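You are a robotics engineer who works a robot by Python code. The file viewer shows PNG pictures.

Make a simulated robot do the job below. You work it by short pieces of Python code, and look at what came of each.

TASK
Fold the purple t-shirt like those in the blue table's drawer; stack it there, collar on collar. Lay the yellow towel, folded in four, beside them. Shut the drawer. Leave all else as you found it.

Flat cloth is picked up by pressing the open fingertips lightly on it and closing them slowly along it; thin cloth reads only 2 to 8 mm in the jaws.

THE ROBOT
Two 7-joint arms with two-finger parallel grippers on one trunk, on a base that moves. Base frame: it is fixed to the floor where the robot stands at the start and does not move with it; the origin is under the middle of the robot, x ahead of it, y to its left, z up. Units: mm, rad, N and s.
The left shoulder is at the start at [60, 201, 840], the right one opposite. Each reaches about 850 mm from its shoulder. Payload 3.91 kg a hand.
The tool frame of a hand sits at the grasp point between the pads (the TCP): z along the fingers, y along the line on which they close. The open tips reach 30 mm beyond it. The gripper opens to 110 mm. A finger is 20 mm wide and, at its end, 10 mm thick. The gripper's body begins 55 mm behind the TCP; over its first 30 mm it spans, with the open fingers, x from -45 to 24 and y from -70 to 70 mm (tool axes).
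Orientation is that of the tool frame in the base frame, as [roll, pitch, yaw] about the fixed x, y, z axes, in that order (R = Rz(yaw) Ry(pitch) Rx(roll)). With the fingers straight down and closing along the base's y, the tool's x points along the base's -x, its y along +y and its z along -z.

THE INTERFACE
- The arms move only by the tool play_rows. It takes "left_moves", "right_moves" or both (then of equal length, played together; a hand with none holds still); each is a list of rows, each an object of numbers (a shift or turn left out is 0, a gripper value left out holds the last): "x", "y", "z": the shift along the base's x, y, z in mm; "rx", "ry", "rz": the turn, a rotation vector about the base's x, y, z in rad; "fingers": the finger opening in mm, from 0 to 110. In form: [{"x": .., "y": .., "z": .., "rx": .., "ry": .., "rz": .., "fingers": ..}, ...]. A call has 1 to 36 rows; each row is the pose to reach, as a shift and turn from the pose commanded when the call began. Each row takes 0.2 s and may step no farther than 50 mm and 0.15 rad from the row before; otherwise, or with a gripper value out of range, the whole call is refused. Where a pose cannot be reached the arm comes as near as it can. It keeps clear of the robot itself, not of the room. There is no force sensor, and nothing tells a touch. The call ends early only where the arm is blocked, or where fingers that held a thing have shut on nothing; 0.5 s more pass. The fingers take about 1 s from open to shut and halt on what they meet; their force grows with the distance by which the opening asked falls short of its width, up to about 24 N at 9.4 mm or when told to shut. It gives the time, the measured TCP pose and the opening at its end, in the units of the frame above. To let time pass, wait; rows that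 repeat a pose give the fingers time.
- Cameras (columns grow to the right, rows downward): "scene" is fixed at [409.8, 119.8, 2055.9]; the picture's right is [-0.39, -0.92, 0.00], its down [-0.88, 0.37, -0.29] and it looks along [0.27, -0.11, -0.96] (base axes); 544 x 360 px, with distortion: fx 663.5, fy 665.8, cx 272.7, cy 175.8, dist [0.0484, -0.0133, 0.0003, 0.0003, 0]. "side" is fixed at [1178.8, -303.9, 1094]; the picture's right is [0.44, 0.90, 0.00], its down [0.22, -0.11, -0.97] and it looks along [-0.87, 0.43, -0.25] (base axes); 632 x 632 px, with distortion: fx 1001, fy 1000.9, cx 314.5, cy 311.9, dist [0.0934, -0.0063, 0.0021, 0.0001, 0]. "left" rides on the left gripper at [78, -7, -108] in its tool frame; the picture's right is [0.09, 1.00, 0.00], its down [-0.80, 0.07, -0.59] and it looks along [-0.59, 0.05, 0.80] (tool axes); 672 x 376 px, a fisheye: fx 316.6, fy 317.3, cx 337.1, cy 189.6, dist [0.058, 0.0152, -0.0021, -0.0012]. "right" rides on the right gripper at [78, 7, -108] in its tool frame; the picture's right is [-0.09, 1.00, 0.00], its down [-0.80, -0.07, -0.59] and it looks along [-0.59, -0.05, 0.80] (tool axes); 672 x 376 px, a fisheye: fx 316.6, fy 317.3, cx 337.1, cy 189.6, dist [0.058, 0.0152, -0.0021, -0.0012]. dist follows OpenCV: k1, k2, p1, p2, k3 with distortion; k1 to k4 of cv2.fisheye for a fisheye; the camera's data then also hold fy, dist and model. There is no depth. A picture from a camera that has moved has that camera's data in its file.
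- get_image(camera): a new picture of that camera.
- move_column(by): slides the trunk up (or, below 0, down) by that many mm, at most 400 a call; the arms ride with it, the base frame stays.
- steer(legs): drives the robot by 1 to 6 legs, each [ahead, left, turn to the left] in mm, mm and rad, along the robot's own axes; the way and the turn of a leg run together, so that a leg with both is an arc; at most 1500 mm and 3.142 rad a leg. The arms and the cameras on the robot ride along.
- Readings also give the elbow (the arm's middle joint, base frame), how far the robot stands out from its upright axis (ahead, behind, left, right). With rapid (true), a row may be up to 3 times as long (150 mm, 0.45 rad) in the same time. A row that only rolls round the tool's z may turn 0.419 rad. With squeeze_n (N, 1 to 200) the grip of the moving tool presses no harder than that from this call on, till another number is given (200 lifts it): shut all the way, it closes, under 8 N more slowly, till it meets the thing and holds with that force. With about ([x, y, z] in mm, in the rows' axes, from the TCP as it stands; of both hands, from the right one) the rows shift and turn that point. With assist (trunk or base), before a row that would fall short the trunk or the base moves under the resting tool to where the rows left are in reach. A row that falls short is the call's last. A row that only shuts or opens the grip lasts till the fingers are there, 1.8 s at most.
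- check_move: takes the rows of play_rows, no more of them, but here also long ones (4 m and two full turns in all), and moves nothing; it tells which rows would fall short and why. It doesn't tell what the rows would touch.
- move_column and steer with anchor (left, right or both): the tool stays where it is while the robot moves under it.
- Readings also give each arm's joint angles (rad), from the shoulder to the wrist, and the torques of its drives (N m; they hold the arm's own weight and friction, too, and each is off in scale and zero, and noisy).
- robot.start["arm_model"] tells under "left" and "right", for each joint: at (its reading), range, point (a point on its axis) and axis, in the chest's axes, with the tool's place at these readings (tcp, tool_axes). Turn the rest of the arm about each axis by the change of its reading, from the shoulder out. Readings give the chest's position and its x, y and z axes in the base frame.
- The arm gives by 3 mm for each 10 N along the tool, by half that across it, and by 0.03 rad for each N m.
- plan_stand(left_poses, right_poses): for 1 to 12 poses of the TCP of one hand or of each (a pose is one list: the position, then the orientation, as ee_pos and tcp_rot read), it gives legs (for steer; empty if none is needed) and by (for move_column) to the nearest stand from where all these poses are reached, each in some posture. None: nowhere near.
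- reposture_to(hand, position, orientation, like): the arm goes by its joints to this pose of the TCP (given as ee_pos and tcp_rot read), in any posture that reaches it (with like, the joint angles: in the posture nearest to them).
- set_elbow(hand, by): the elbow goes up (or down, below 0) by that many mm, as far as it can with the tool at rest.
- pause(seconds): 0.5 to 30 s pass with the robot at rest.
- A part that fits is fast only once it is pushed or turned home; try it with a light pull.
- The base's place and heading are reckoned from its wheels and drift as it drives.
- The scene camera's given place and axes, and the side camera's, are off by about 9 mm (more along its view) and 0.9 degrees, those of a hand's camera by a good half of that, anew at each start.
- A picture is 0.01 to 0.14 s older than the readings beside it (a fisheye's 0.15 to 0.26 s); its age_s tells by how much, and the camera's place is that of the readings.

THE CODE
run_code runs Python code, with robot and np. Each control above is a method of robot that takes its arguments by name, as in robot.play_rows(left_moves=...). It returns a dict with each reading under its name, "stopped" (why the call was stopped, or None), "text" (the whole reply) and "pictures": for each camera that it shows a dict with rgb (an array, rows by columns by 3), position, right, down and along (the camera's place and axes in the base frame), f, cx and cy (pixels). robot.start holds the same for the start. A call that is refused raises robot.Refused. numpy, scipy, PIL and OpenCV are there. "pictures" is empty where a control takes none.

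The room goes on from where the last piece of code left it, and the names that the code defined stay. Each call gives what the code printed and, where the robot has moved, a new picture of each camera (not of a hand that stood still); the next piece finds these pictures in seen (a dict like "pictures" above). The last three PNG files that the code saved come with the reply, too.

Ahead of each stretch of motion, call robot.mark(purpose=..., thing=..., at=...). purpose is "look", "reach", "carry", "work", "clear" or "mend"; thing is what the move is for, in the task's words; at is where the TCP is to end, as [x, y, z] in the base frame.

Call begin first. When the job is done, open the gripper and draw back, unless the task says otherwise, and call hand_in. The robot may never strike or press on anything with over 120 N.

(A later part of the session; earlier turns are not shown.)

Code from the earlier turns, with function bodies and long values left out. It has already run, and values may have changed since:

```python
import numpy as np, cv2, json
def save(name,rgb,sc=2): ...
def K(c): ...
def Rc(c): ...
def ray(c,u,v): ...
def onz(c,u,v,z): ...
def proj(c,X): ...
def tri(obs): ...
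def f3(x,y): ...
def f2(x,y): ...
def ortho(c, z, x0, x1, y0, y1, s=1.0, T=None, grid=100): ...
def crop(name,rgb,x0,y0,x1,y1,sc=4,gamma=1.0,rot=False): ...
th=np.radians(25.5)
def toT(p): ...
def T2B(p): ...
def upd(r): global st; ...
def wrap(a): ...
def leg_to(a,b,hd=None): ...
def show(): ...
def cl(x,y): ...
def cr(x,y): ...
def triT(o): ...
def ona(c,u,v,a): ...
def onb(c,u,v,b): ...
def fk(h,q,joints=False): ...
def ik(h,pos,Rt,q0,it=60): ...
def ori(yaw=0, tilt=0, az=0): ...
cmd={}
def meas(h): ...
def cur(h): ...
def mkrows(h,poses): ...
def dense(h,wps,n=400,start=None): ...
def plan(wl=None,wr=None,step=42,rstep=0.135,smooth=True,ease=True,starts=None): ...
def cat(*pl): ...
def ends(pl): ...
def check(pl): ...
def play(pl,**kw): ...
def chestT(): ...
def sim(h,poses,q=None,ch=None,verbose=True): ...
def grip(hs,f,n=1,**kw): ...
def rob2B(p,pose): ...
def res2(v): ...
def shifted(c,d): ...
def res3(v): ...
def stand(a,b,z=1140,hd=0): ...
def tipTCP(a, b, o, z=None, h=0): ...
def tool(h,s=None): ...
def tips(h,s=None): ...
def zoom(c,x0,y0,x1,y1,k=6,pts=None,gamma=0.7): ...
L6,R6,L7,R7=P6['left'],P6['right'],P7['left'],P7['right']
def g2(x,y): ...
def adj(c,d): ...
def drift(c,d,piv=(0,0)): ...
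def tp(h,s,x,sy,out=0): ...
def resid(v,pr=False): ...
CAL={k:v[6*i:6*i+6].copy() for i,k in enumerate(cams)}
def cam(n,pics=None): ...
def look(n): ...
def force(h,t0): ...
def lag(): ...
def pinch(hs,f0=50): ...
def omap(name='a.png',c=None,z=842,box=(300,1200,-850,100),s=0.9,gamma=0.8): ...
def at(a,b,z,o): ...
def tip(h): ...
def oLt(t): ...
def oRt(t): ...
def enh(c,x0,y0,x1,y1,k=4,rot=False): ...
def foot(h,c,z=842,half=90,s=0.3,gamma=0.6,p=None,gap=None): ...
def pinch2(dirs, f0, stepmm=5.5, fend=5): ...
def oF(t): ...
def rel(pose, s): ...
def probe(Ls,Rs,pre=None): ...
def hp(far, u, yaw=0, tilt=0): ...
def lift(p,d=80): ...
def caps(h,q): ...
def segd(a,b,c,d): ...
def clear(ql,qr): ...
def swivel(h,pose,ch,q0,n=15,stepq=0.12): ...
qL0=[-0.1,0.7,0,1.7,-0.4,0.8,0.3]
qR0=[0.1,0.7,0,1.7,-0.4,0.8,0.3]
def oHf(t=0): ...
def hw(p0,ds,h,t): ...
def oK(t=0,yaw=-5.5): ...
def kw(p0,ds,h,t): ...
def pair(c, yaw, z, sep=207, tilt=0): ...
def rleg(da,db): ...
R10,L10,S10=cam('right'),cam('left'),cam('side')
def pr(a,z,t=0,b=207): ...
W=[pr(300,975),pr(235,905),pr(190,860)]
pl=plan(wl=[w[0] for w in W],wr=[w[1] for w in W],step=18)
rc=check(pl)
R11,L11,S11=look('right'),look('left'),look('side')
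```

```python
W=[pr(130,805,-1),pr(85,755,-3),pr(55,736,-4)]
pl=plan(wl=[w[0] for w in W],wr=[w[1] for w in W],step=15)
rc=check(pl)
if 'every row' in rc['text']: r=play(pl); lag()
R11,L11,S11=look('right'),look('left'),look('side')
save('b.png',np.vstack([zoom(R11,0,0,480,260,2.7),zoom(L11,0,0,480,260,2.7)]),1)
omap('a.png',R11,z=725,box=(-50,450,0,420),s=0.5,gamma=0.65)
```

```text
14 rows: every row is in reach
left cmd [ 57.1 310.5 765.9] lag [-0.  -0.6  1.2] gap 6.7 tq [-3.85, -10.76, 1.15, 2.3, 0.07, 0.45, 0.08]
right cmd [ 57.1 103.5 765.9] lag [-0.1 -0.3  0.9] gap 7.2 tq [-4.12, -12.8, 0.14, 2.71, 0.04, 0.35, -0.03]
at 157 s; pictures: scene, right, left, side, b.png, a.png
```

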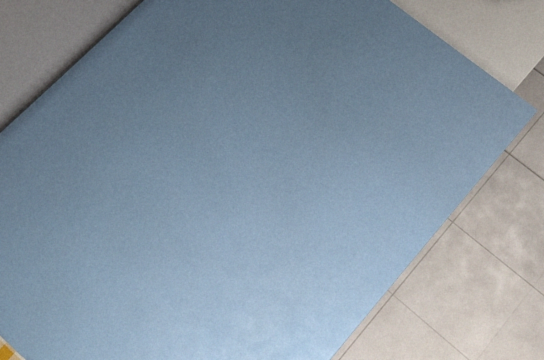

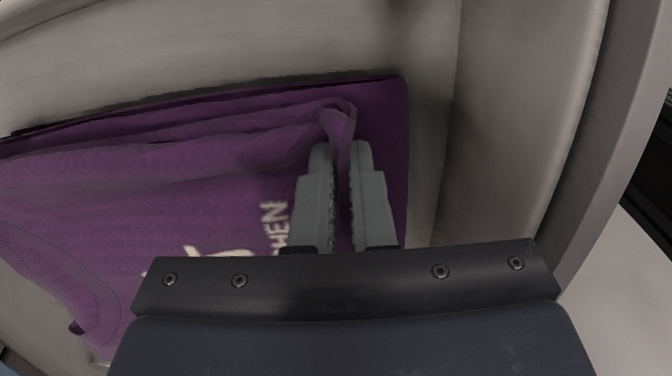

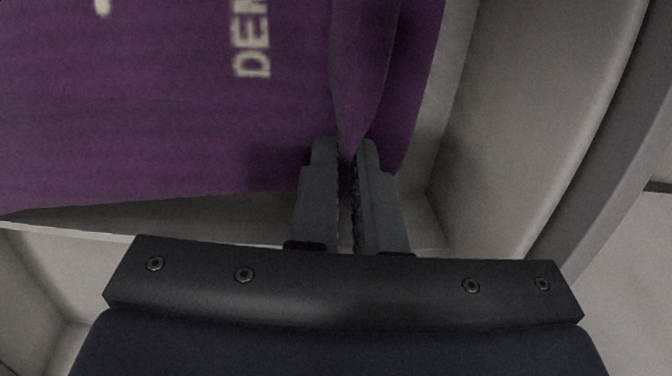

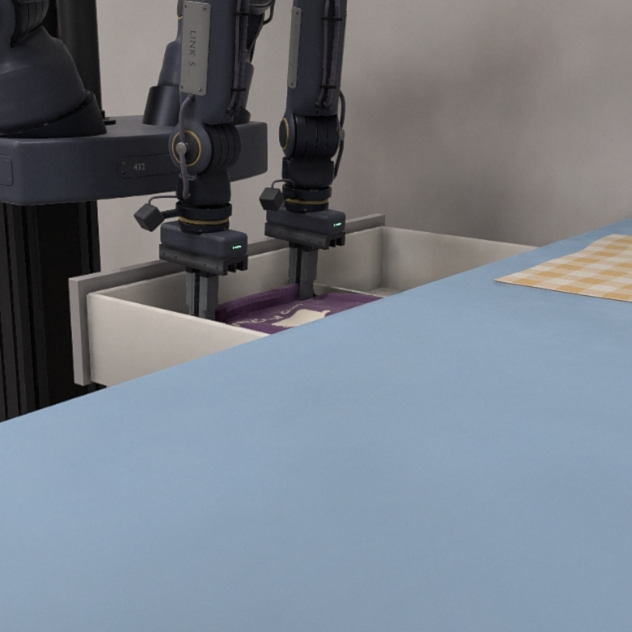

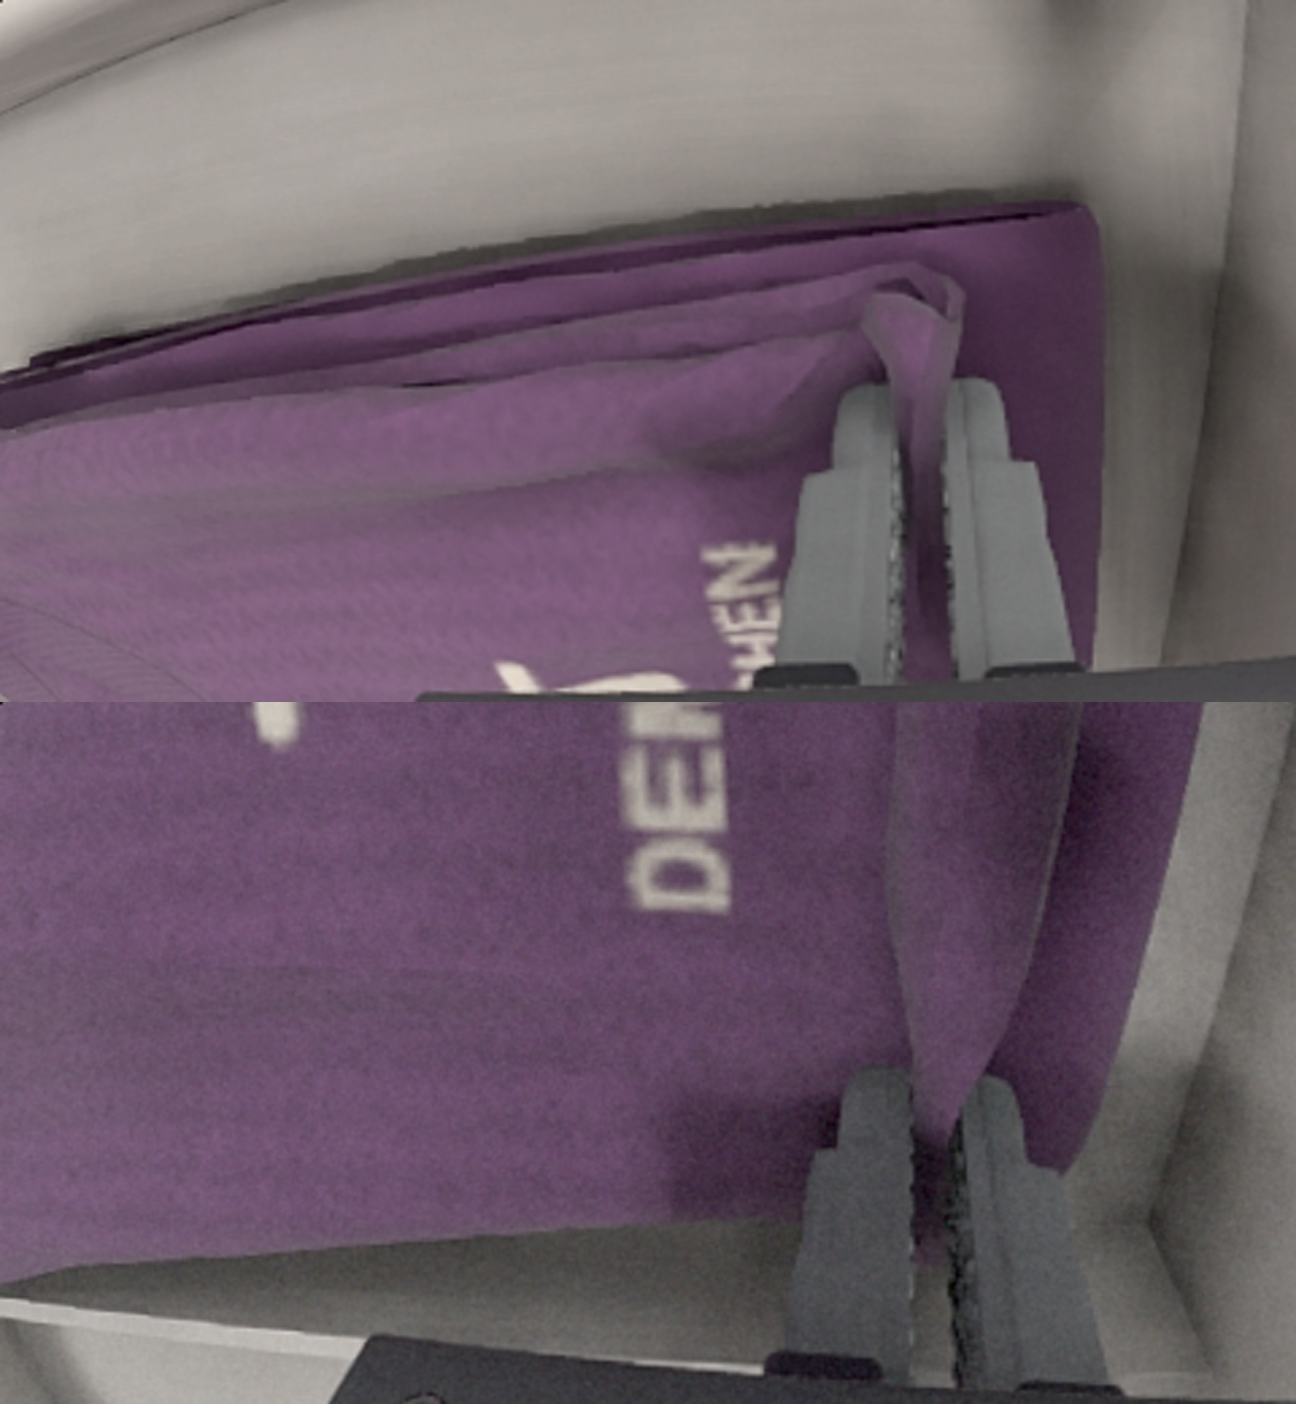

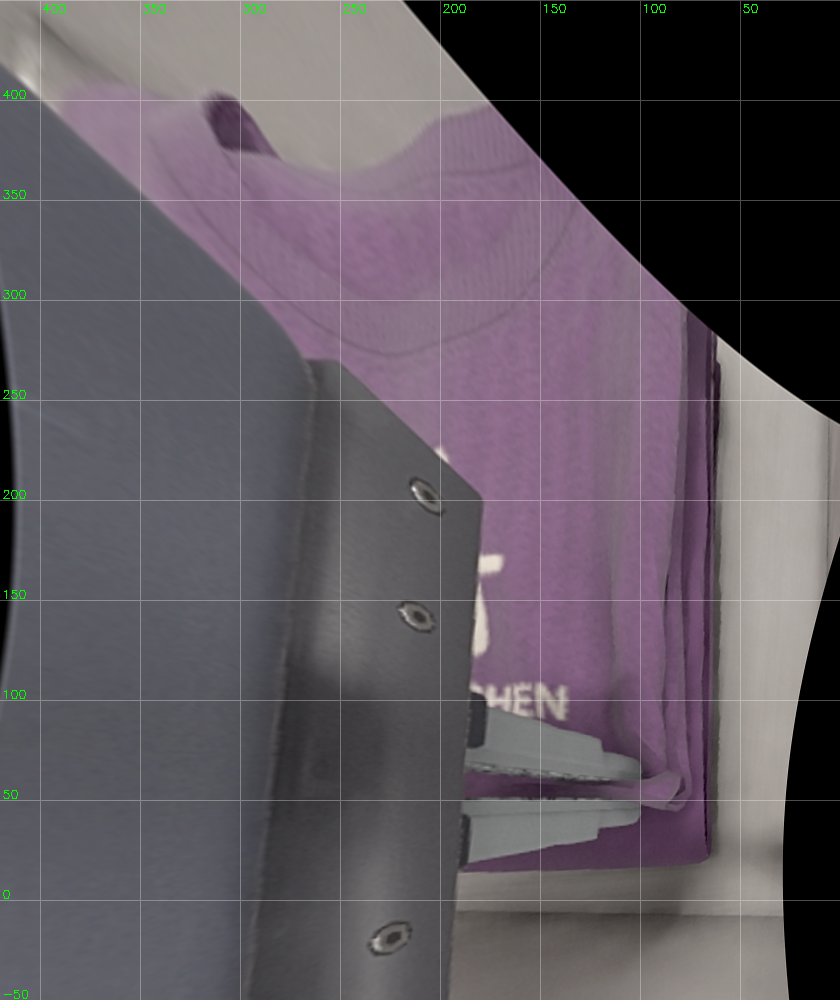

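```python
robot.mark(purpose='clear',thing='the purple t-shirt on the stack',at=list(T2B([200,310,1010])))
seq=[(50,732,None),(48,731,16),(46,731,26),(42,731,32),(36,731,32)]
pl={h:[(*pr(a_,z_,-4)[i],f) for a_,z_,f in seq] for i,h in enumerate(('left','right'))}
W=[pr(20,731,-5),pr(16,745,-5),pr(24,790,-4)]
pl=cat(pl,plan(wl=[w[0] for w in W],wr=[w[1] for w in W],step=14,starts=ends(pl),ease=False))
W=[pr(90,880,0),pr(215,990,0)]
pl=cat(pl,plan(wl=[w[0] for w in W],wr=[w[1] for w in W],step=40,starts=ends(pl)))
rc=check(pl)
if 'every row' in rc['text']: r=play(pl); lag()
R12,L12,S12=look('right'),look('left'),look('side')
save('b.png',np.vstack([zoom(R12,100,0,560,240,3),zoom(L12,100,0,560,200,3)]),1)
omap('a.png',R12,z=730,box=(-50,450,0,420),s=0.5,gamma=0.65)
```

```text
19 rows: every row is in reach
left cmd [ 215.   310.5 1020. ] lag [-0.3  0.1  0. ] gap 31.6 tq [-5.1, -11.59, 1.91, -4.45, -0.07, -0.11, 0.14]
right cmd [ 215.   103.5 1020. ] lag [-0.1 -0.8  0. ] gap 31.9 tq [-4.54, -12.95, -0.75, -7.36, -0.02, 0.01, 0.04]
at 161 s; pictures: scene, right, left, side, b.png, a.png
```

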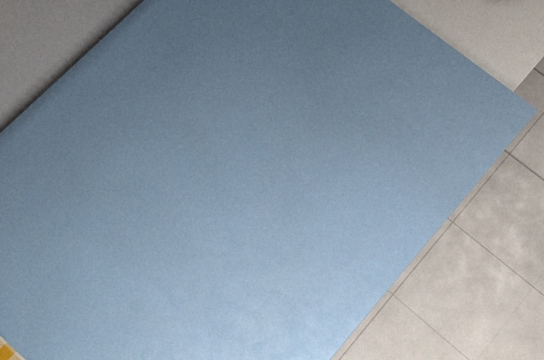

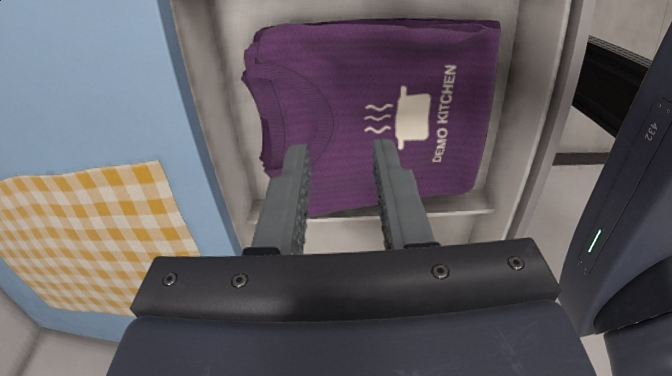

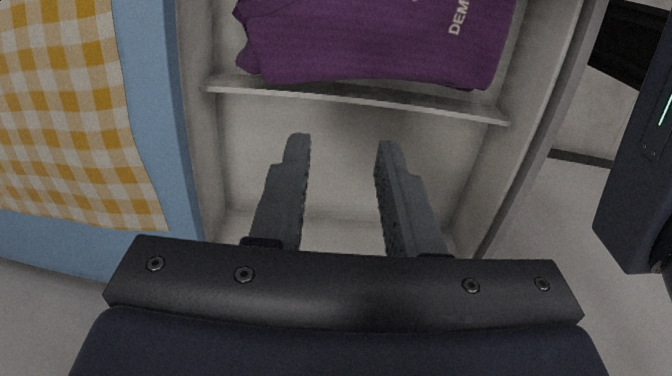

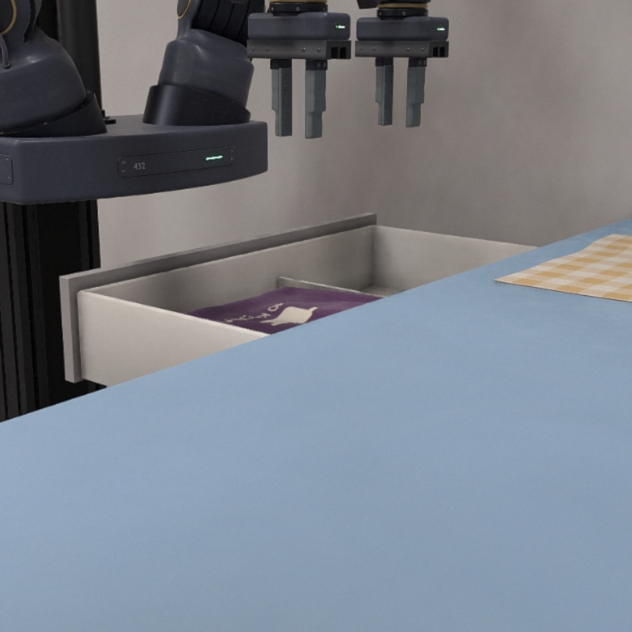

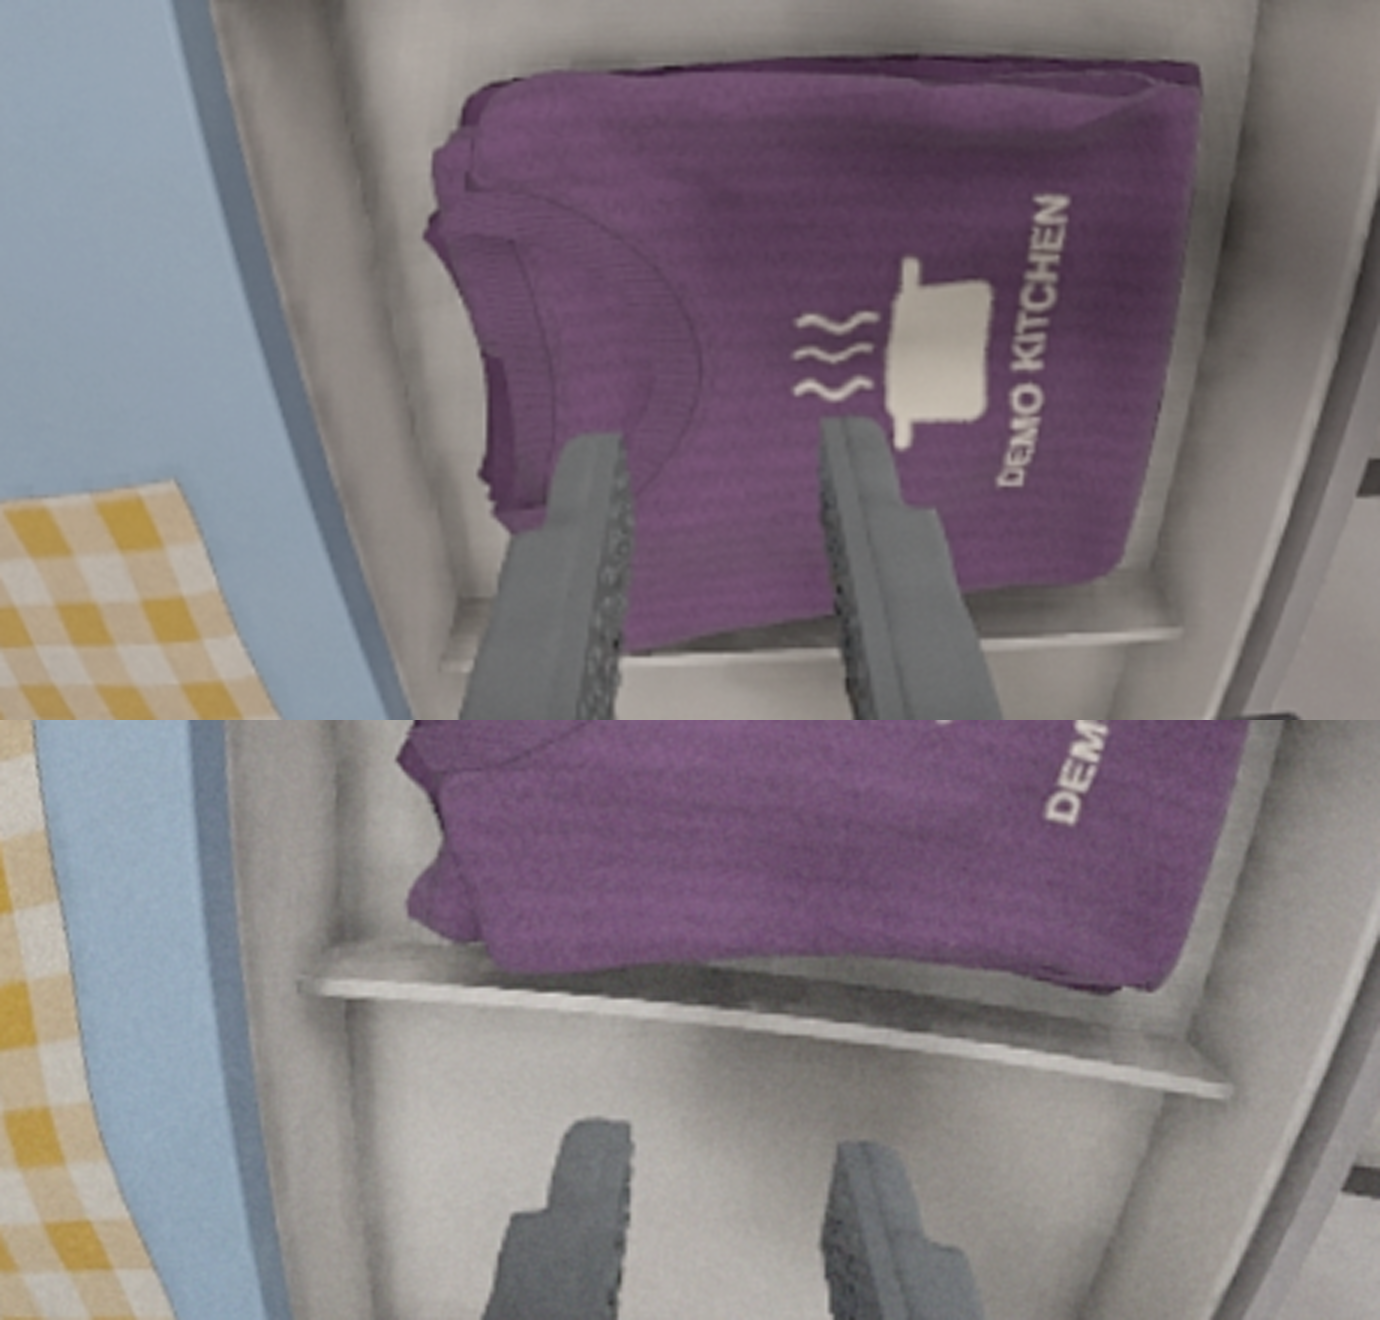

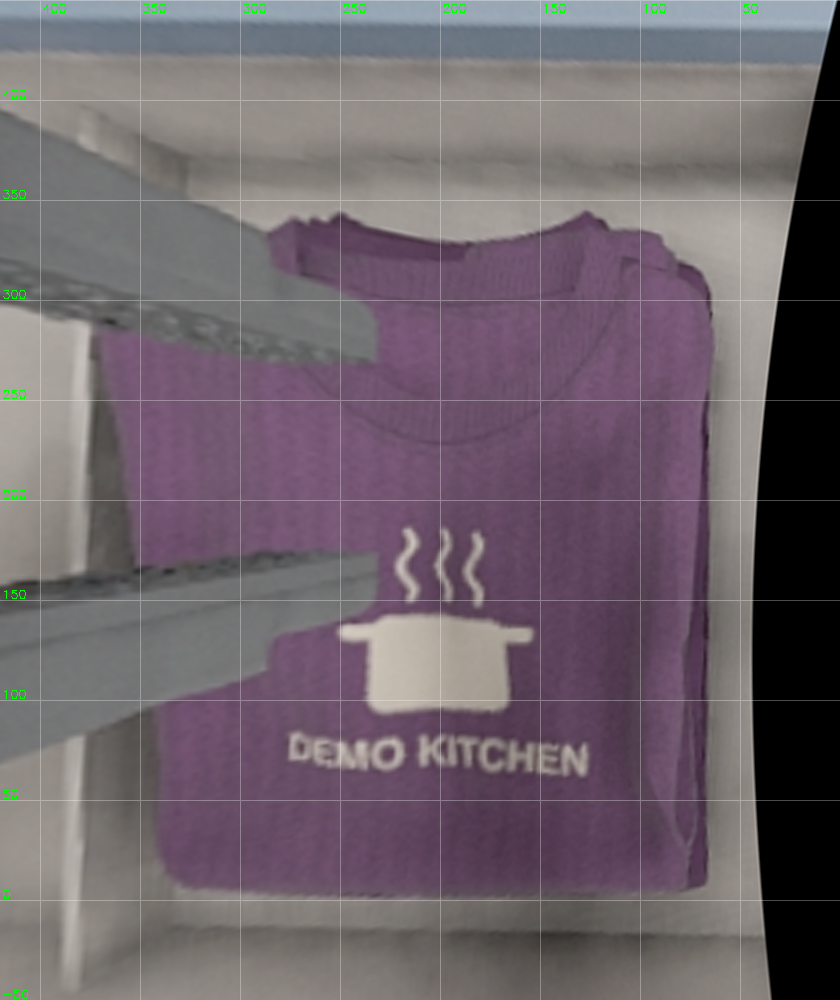

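```python
ia=ortho(adj(L6,CAL['left']),840,350,1050,100,720,s=0.9,T=T2B,grid=50); ib=ortho(R10,840,350,1050,100,720,s=0.9,T=T2B,grid=50)
save('a.png',np.hstack([ia,ib]),1)
omap('b.png',L12,z=680,box=(-120,450,280,760),s=0.6,gamma=0.7)
print('near right',toT(onz(R12,158,160,841)).round(),'near left',toT(onz(L12,167,231,841)).round())
print('panel corner',triT([(S12,70,278),(S10,79,281)])[1], onb(S12,70,278,-12).round(), onb(S10,79,281,-12).round())
def test(s,PL,PR,n=2):
    ch=stand(s[0],s[1],1140,np.radians(s[2])); A=swivel('left',PL,ch,qL0,n,0.2); B=swivel('right',PR,ch,qR0,n,0.2)
    if not(A and B): return 'unreach',len(A),len(B)
    el=(ch[1]@fk('left',A[0],True)[2][3]+ch[0])[1]
    return clear(A[0],B[0]),max(clear(a,b) for a in A[::2] for b in B[::2])[0],round(A[0][3],2),round(B[0][3],2),'elb b',round(el)
for br in (240,290):
    s=(-20,br,0); o=ori(90,0)
    print(br,'f1 end',test(s,(at(640,518,850,o),o),(at(640,190,850,o),o)),'drag',test(s,(at(300,518,1065,o),o),(at(300,190,1065,o),o)))
    for t in (10,20):
        o=ori(0,t,0); print('  pinch',t,test(s,(at(650,195,842,o),o),(at(415,195,842,o),o)),test(s,(at(600,300,1200,o),o),(at(365,300,1200,o),o)))
    s=(-220,br,0); o=ori(0,0)
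    for b_,z_ in((400,1030),(590,850),(440,690)): print('  bay',b_,test(s,(at(300,b_,z_,o),o),(at(65,b_,z_,o),o)))
```

```text
near right [430. 176. 841.] near left [427. 530. 841.]
panel corner [0.0, 0.0] [-50. -12. 802.] [-33. -12. 801.]
240 f1 end ((174, 'cam', 'wr'), 174, np.float64(0.72), np.float64(0.58), 'elb b', 482) drag ((177, 'cam', 'bo'), 177, np.float64(2.13), np.float64(2.04), 'elb b', 559)
  pinch 10 ((33, 'el', 'fo'), 51, np.float64(0.56), np.float64(1.91), 'elb b', 333) ((-7, 'el', 'wr'), 14, np.float64(0.68), np.float64(1.46), 'elb b', 419)
  pinch 20 ((8, 'el', 'fo'), 40, np.float64(0.86), np.float64(2.03), 'elb b', 328) ((4, 'el', 'wr'), 29, np.float64(0.98), np.float64(1.59), 'elb b', 438)
  bay 400 ((16, 'up', 'wr'), 27, np.float64(1.48), np.float64(1.64), 'elb b', 498)
  bay 590 ((15, 'up', 'fo'), 37, np.float64(1.45), np.float64(0.8), 'elb b', 585)
  bay 440 ((30, 'up', 'el'), 66, np.float64(1.34), np.float64(1.35), 'elb b', 488)
290 f1 end ((173, 'cam', 'wr'), 174, np.float64(0.75), np.float64(0.69), 'elb b', 505) drag ((177, 'cam', 'bo'), 177, np.float64(2.16), np.float64(2.11), 'elb b', 603)
  pinch 10 ((31, 'el', 'wr'), 39, np.float64(0.21), np.float64(1.98), 'elb b', 345) ((9, 'el', 'wr'), 13, np.float64(0.54), np.float64(1.57), 'elb b', 434)
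  pinch 20 ((8, 'el', 'fo'), 40, np.float64(0.68), np.float64(2.1), 'elb b', 348) ((18, 'el', 'wr'), 39, np.float64(0.88), np.float64(1.7), 'elb b', 457)
  bay 400 ((36, 'up', 'wr'), 50, np.float64(1.45), np.float64(1.8), 'elb b', 523)
  bay 590 ((20, 'up', 'fo'), 44, np.float64(1.5), np.float64(1.11), 'elb b', 610)
  bay 440 ((28, 'up', 'el'), 61, np.float64(1.33), np.float64(1.53), 'elb b', 502)
at 161 s; pictures: a.png, b.png
```

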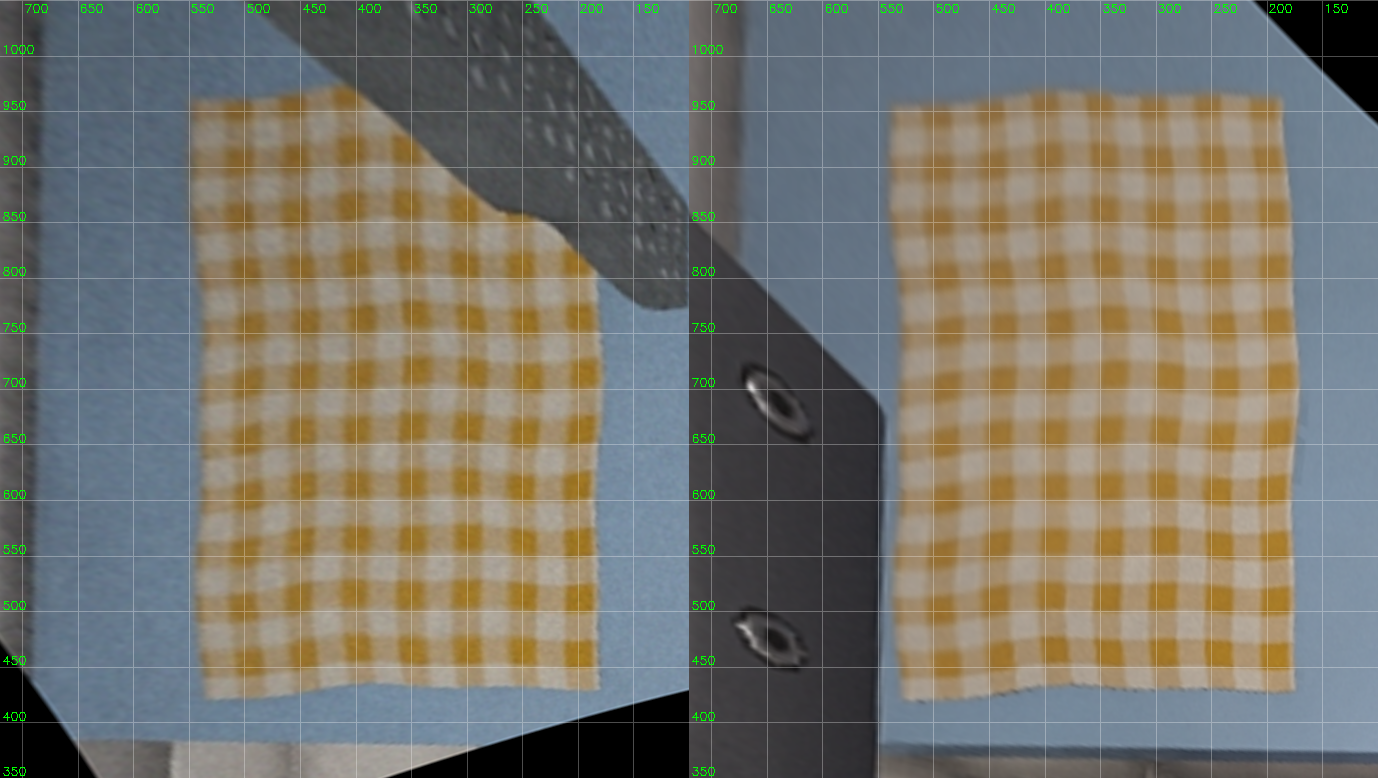

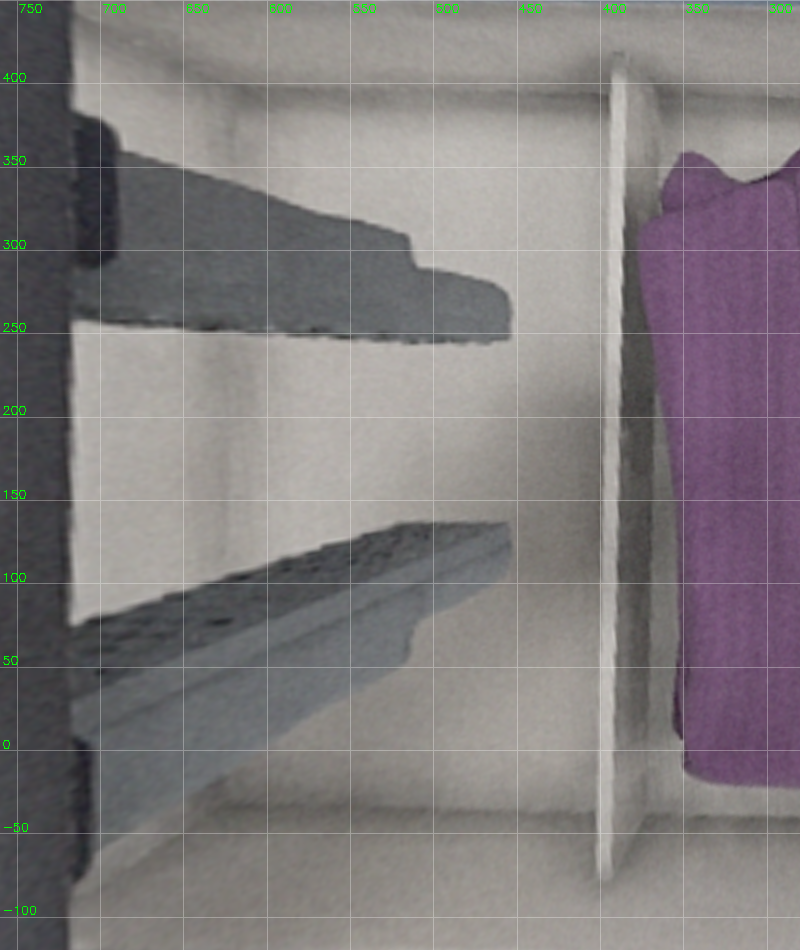

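```python
def oT(t=0): return ori(91,t,1)
robot.mark(purpose='reach',thing="the yellow towel's near corners",at=list(T2B([430,517,871])))
r=upd(robot.steer(legs=[leg_to(-38,268,th)])); cmd.clear(); show()
R13,L13=look('right'),look('left')
pl=plan(wl=[(at(430,517,880,oT(2)),oT(2),44)],wr=[(at(437,188,880,oT(2)),oT(2),44)],step=36)
rc=check(pl)
if 'every row' in rc['text']: r=play(pl); lag(); show()
save('a.png',np.hstack([foot('left',look('left'),z=841),foot('right',look('right'),z=841)]),1)
omap('b.png',R13,z=841,box=(350,1050,100,720),s=0.9)
```

```text
t 163.2 base [-36.6 271.2] hd 0.003 chest z 1141.0 out [520.0, 290.0, 300.0, 300.0]
left [ 418.5  388.6 1019.5] z [-0. -0. -1.] y [-1.   -0.02  0.  ] gap 31.6 elb [ 198.  483. 1429.] q [-0.468, 0.627, -0.267, 1.772, -0.244, 0.86, 2.002]
right [ 423.1  181.4 1020.2] z [-0. -0. -1.] y [-1.   -0.02  0.  ] gap 31.9 elb [ 185.  144. 1428.] q [-0.805, 0.766, -0.682, 1.73, 0.148, 0.869, -1.442]
6 rows: every row is in reach
left cmd [429. 517. 910.] lag [-0.6  0.3  0.2] gap 43.5 tq [-5.61, -12.82, 1.6, -3.1, 0.08, -0.06, 0.07]
right cmd [436. 188. 910.] lag [-0.7  0.4  0.1] gap 44.1 tq [-4.39, -16.04, -0.65, -6.15, -0.03, 0.02, 0.01]
t 165.2 base [-36.8 271.1] hd 0.003 chest z 1140.6 out [530.0, 290.0, 320.0, 300.0]
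left [428.3 517.3 910.2] z [ 0.03  0.   -1.  ] y [-1.   -0.02 -0.03] gap 43.5 elb [ 252.  533. 1380.] q [-0.106, 0.757, -0.305, 1.815, -0.274, 0.531, 1.705]
right [435.3 188.4 910.1] z [ 0.03  0.   -1.  ] y [-1.   -0.02 -0.03] gap 44.1 elb [ 247.  170. 1372.] q [-0.656, 1.0, -0.567, 1.735, 0.232, 0.572, -1.487]
at 165 s; pictures: scene, right, left, side, a.png, b.png
```

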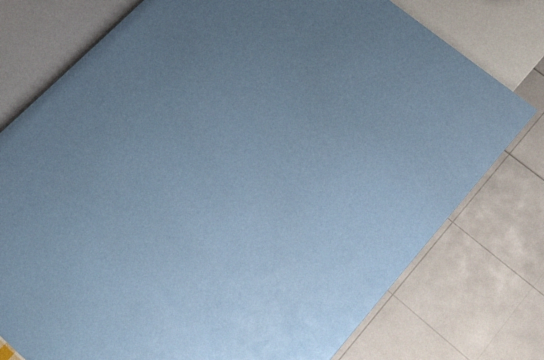

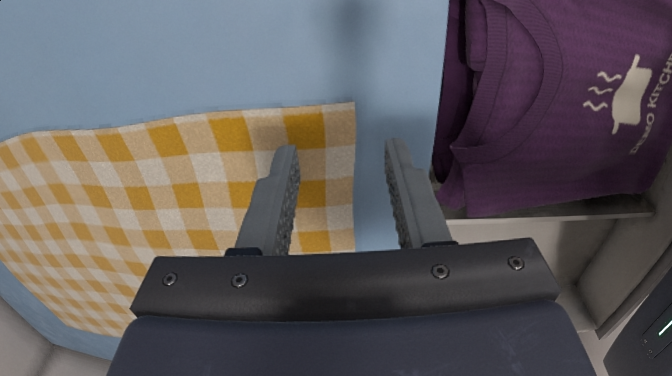

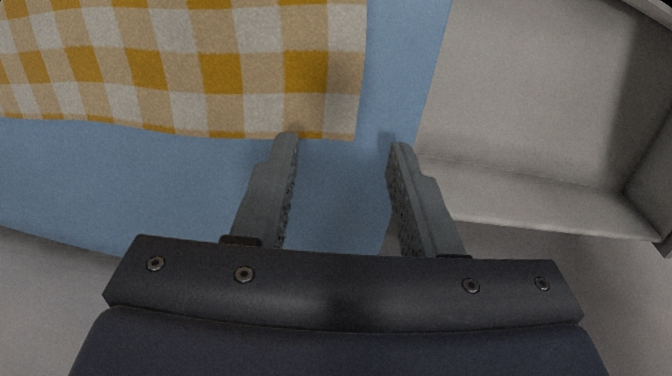

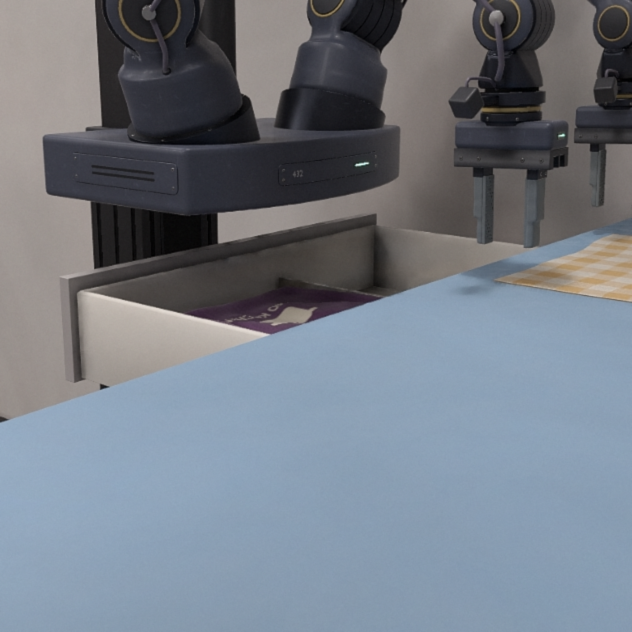

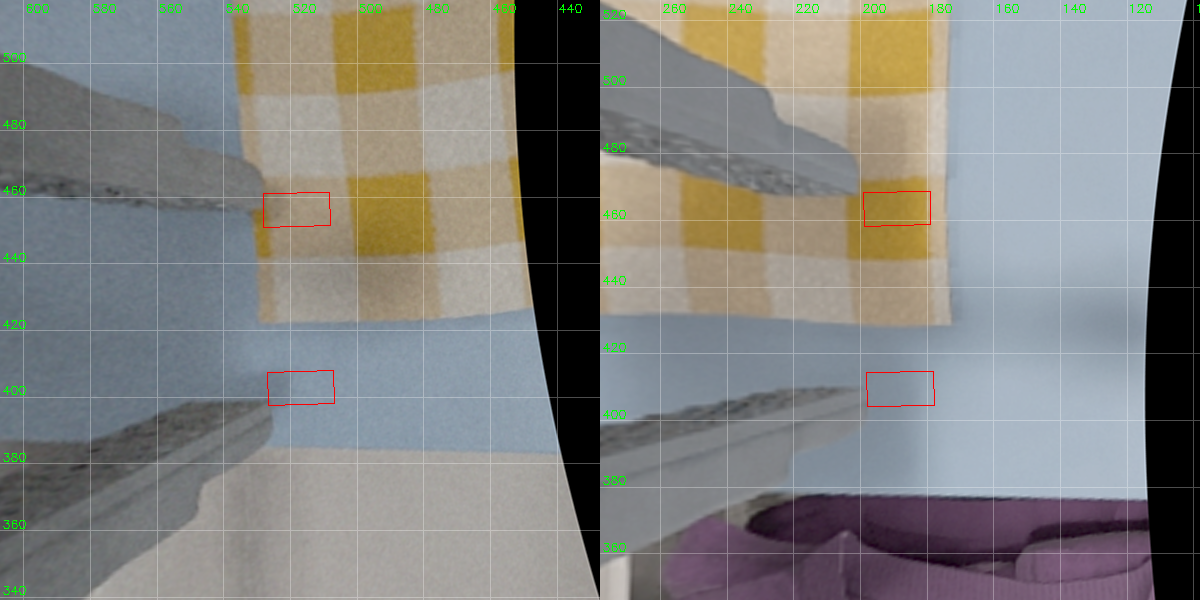

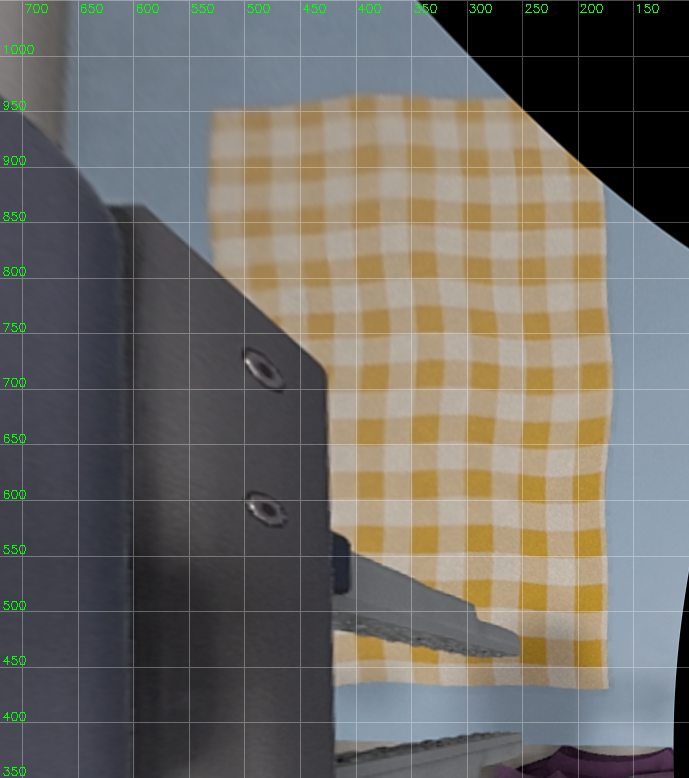

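```python
r=play(plan(wl=[(at(431,517,850,oT(2)),oT(2)),(at(431,517,838.5,oT(2)),oT(2))],wr=[(at(437.5,185,850,oT(2)),oT(2)),(at(437.5,185,838.5,oT(2)),oT(2))],step=13)); lag(); print(tip('left'),tip('right'))
d=np.array([1,0.017,0])
r=pinch2({'left':d,'right':d},{'left':44,'right':44},fend=4); lag(); print(tip('left'),tip('right'))
save('b.png',np.vstack([zoom(look('left'),200,40,480,220,4),zoom(look('right'),200,40,480,220,4)]),1)
```

```text
left cmd [430.  517.  868.5] lag [-0.5 -0.6  2.5] gap 43.5 tq [-4.21, -11.83, 1.61, -2.3, 0.02, -0.09, 0.0]
right cmd [436.5 185.  868.5] lag [0.2 0.  2.9] gap 44.1 tq [-3.64, -13.48, -0.54, -4.25, -0.08, -0.04, -0.06]
[430.5 516.4 841. ] [437.7 185.  841.4]
left cmd [450.  517.3 868.5] lag [-1.1 -0.7  2.8] gap 2.6 tq [-3.82, -11.25, 0.87, -2.62, -0.16, -0.3, 0.09]
right cmd [456.5 185.3 868.5] lag [0.2 1.1 3.3] gap 2.0 tq [-3.0, -13.36, -1.19, -4.45, -0.14, -0.15, 0.06]
[449.9 516.6 841.3] [457.7 186.5 841.8]
at 169 s; pictures: scene, right, left, side, b.png
```

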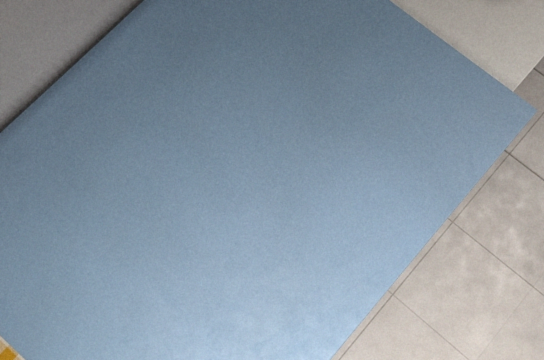

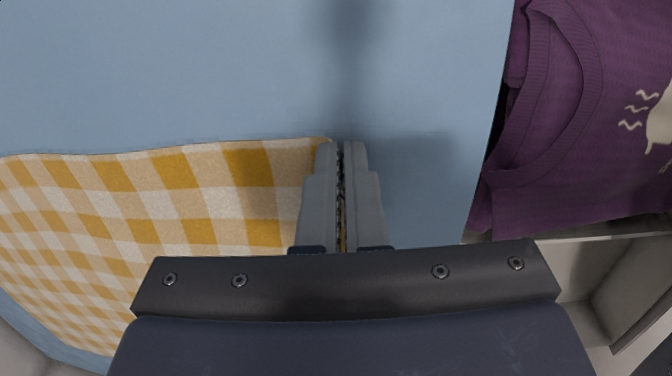

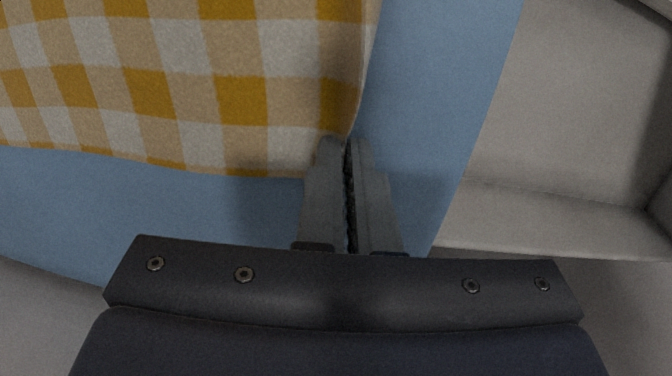

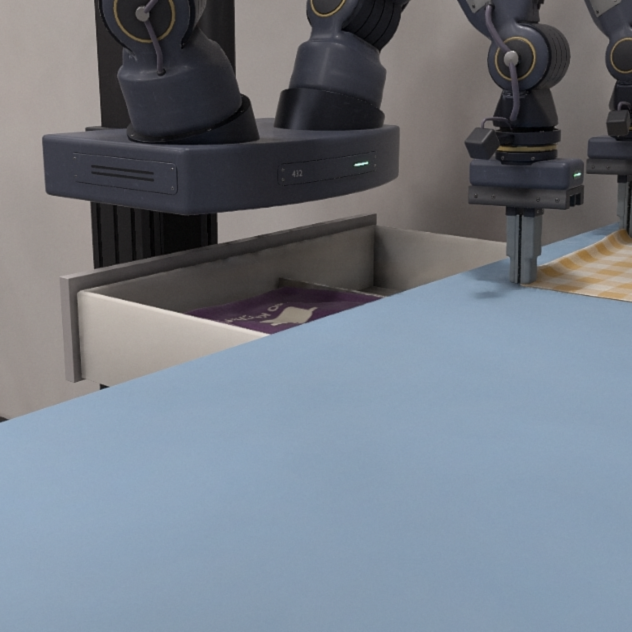

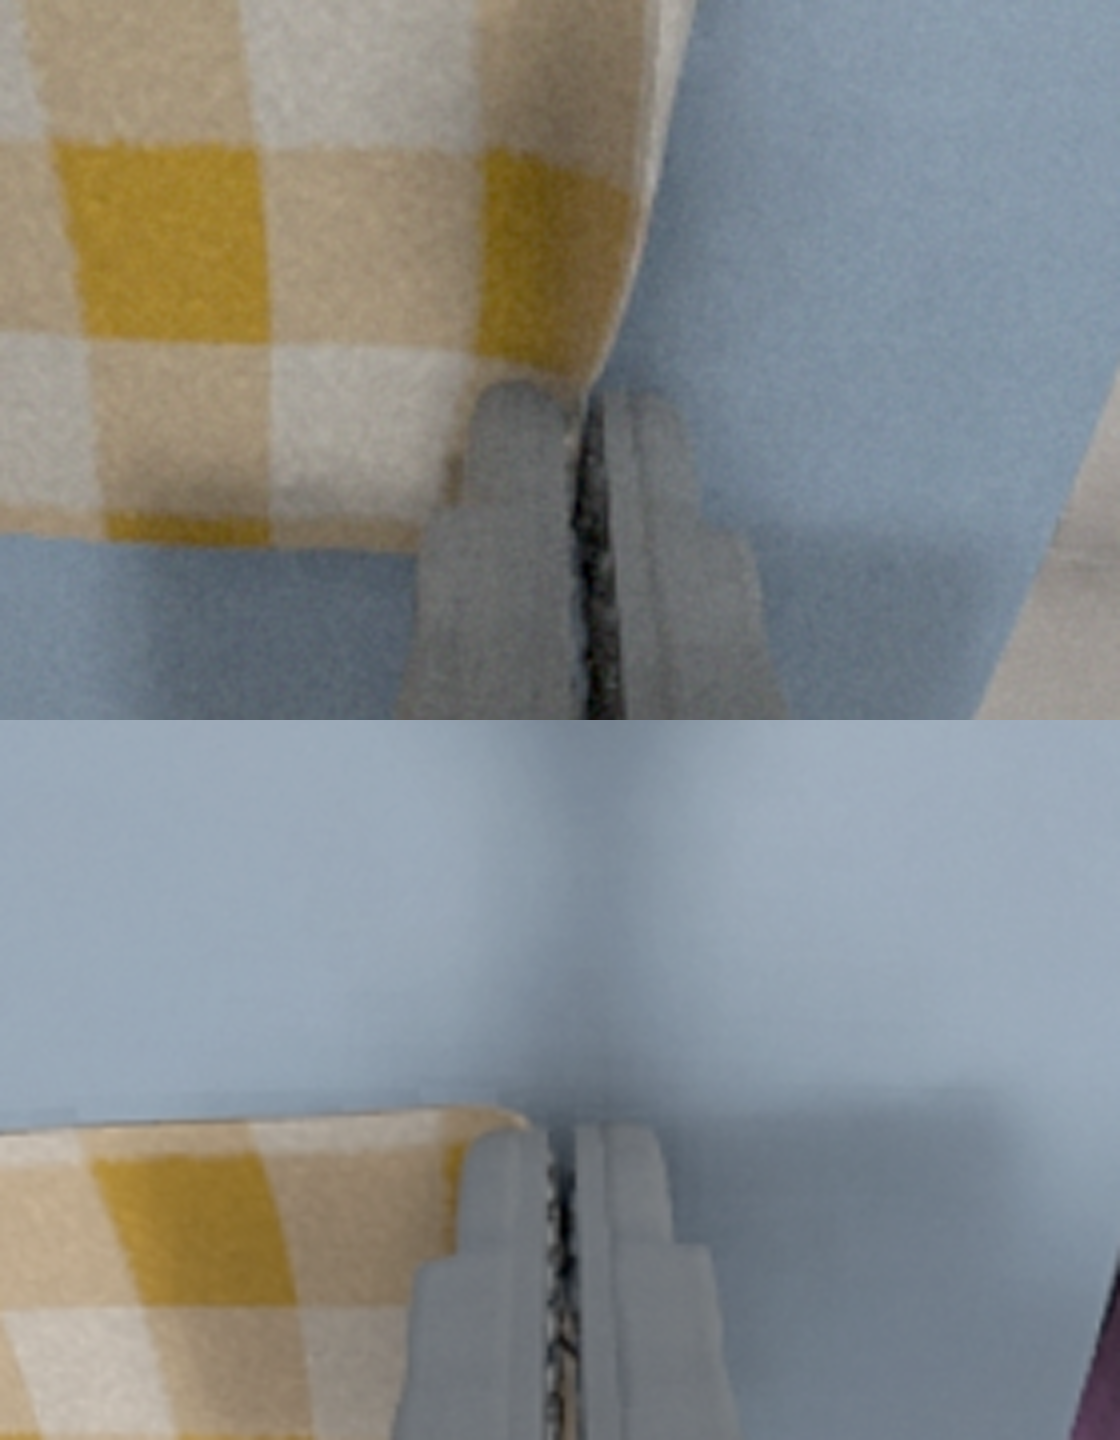

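```python
def tw(a,h,t=0,db=0,da=0):
    o=oT(t); return (at(a-3.5+da,516.5+db,841+h,o),o),(at(a+3.5-da,186+db,841+h,o),o)
robot.mark(purpose='work',thing='the yellow towel, first fold',at=list(T2B([635,517,880])))
W=[tw(446,25,2),tw(385,120,8),tw(300,228,14)]
pl=plan(wl=[w[0] for w in W],wr=[w[1] for w in W],step=24)
rc=check(pl)
if 'every row' in rc['text']: r=play(pl); lag()
R14,L14=look('right'),look('left')
save('a.png',np.hstack([ortho(L14,841,300,900,100,620,s=0.8,T=T2B,grid=50),ortho(R14,841,300,900,100,620,s=0.8,T=T2B,grid=50)]),1)
```

```text
13 rows: every row is in reach
left cmd [ 289.2  516.4 1098.1] lag [-0.4 -0.8  0.4] gap 2.6 tq [-1.57, -0.05, 2.95, -5.22, -0.01, -0.19, 0.1]
right cmd [ 296.2  185.9 1098.1] lag [0.3 0.2 0.8] gap 2.0 tq [-1.19, -2.17, -0.03, -8.63, -0.07, -0.13, -0.02]
at 173 s; pictures: scene, right, left, side, a.png
```

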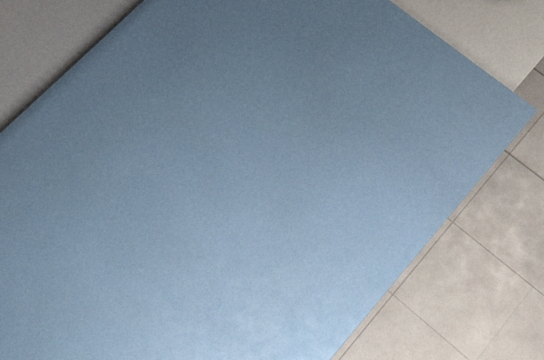

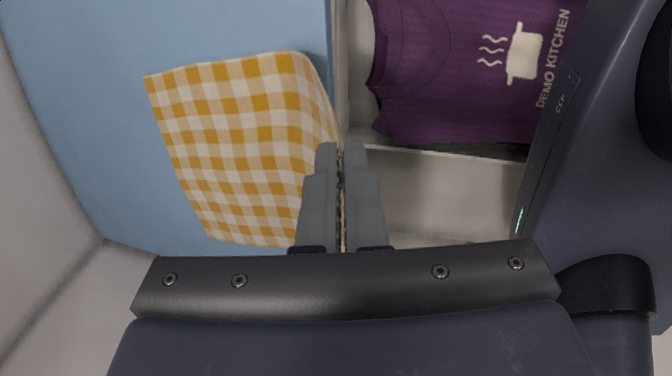

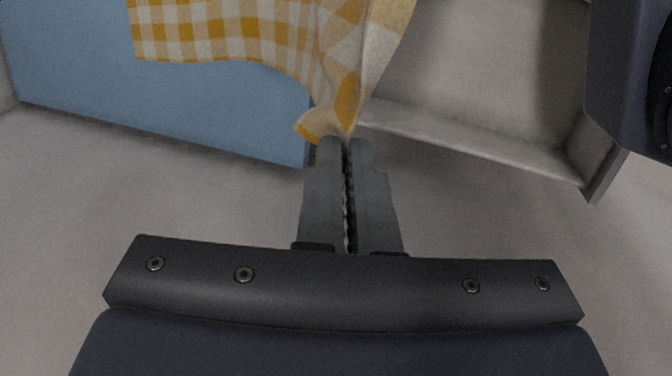

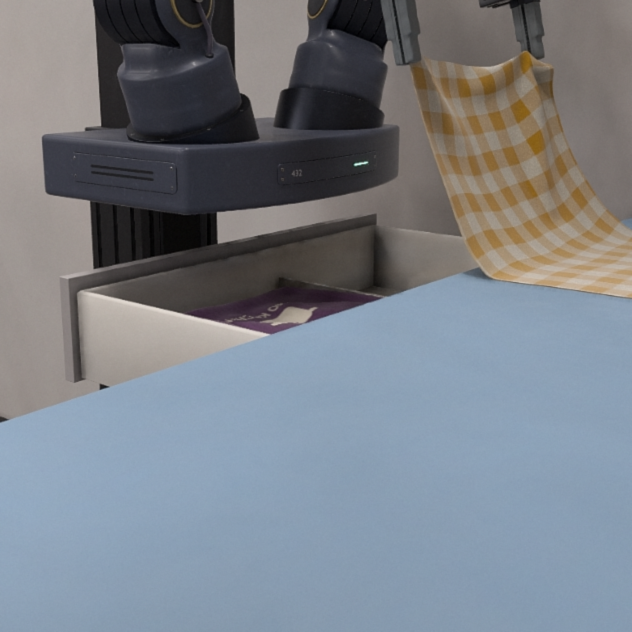

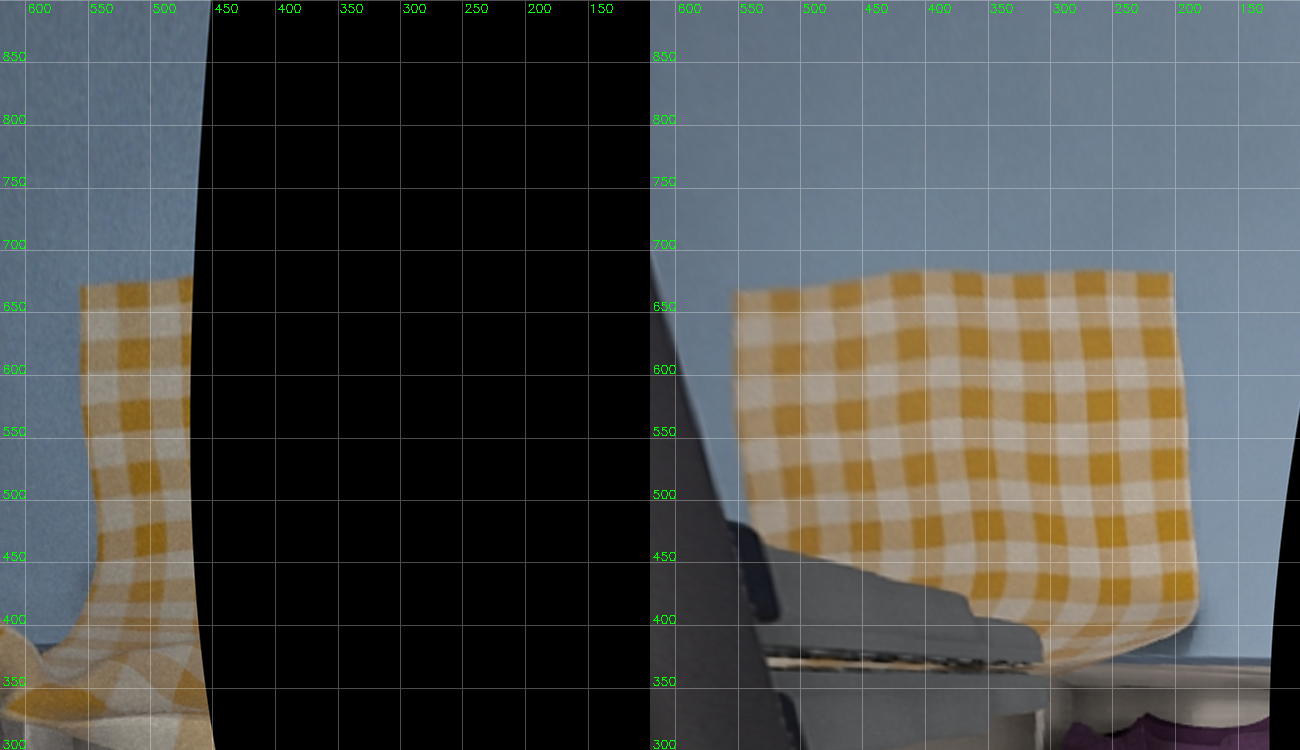

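```python
S14=look('side')
save('a.png',zoom(S14,380,0,632,310,4,gamma=0.8),1); save('b.png',zoom(L14,240,0,440,200,5),1)
print(triT([(S14,553,68),(L14,293,127)]),tip('left'),tip('right'))
```

```text
(array([ 326.7,  513. , 1056.8]), [0.3, 0.3]) [ 296.2  515.8 1069.4] [ 303.7  186.2 1069.8]
at 173 s; pictures: a.png, b.png
```

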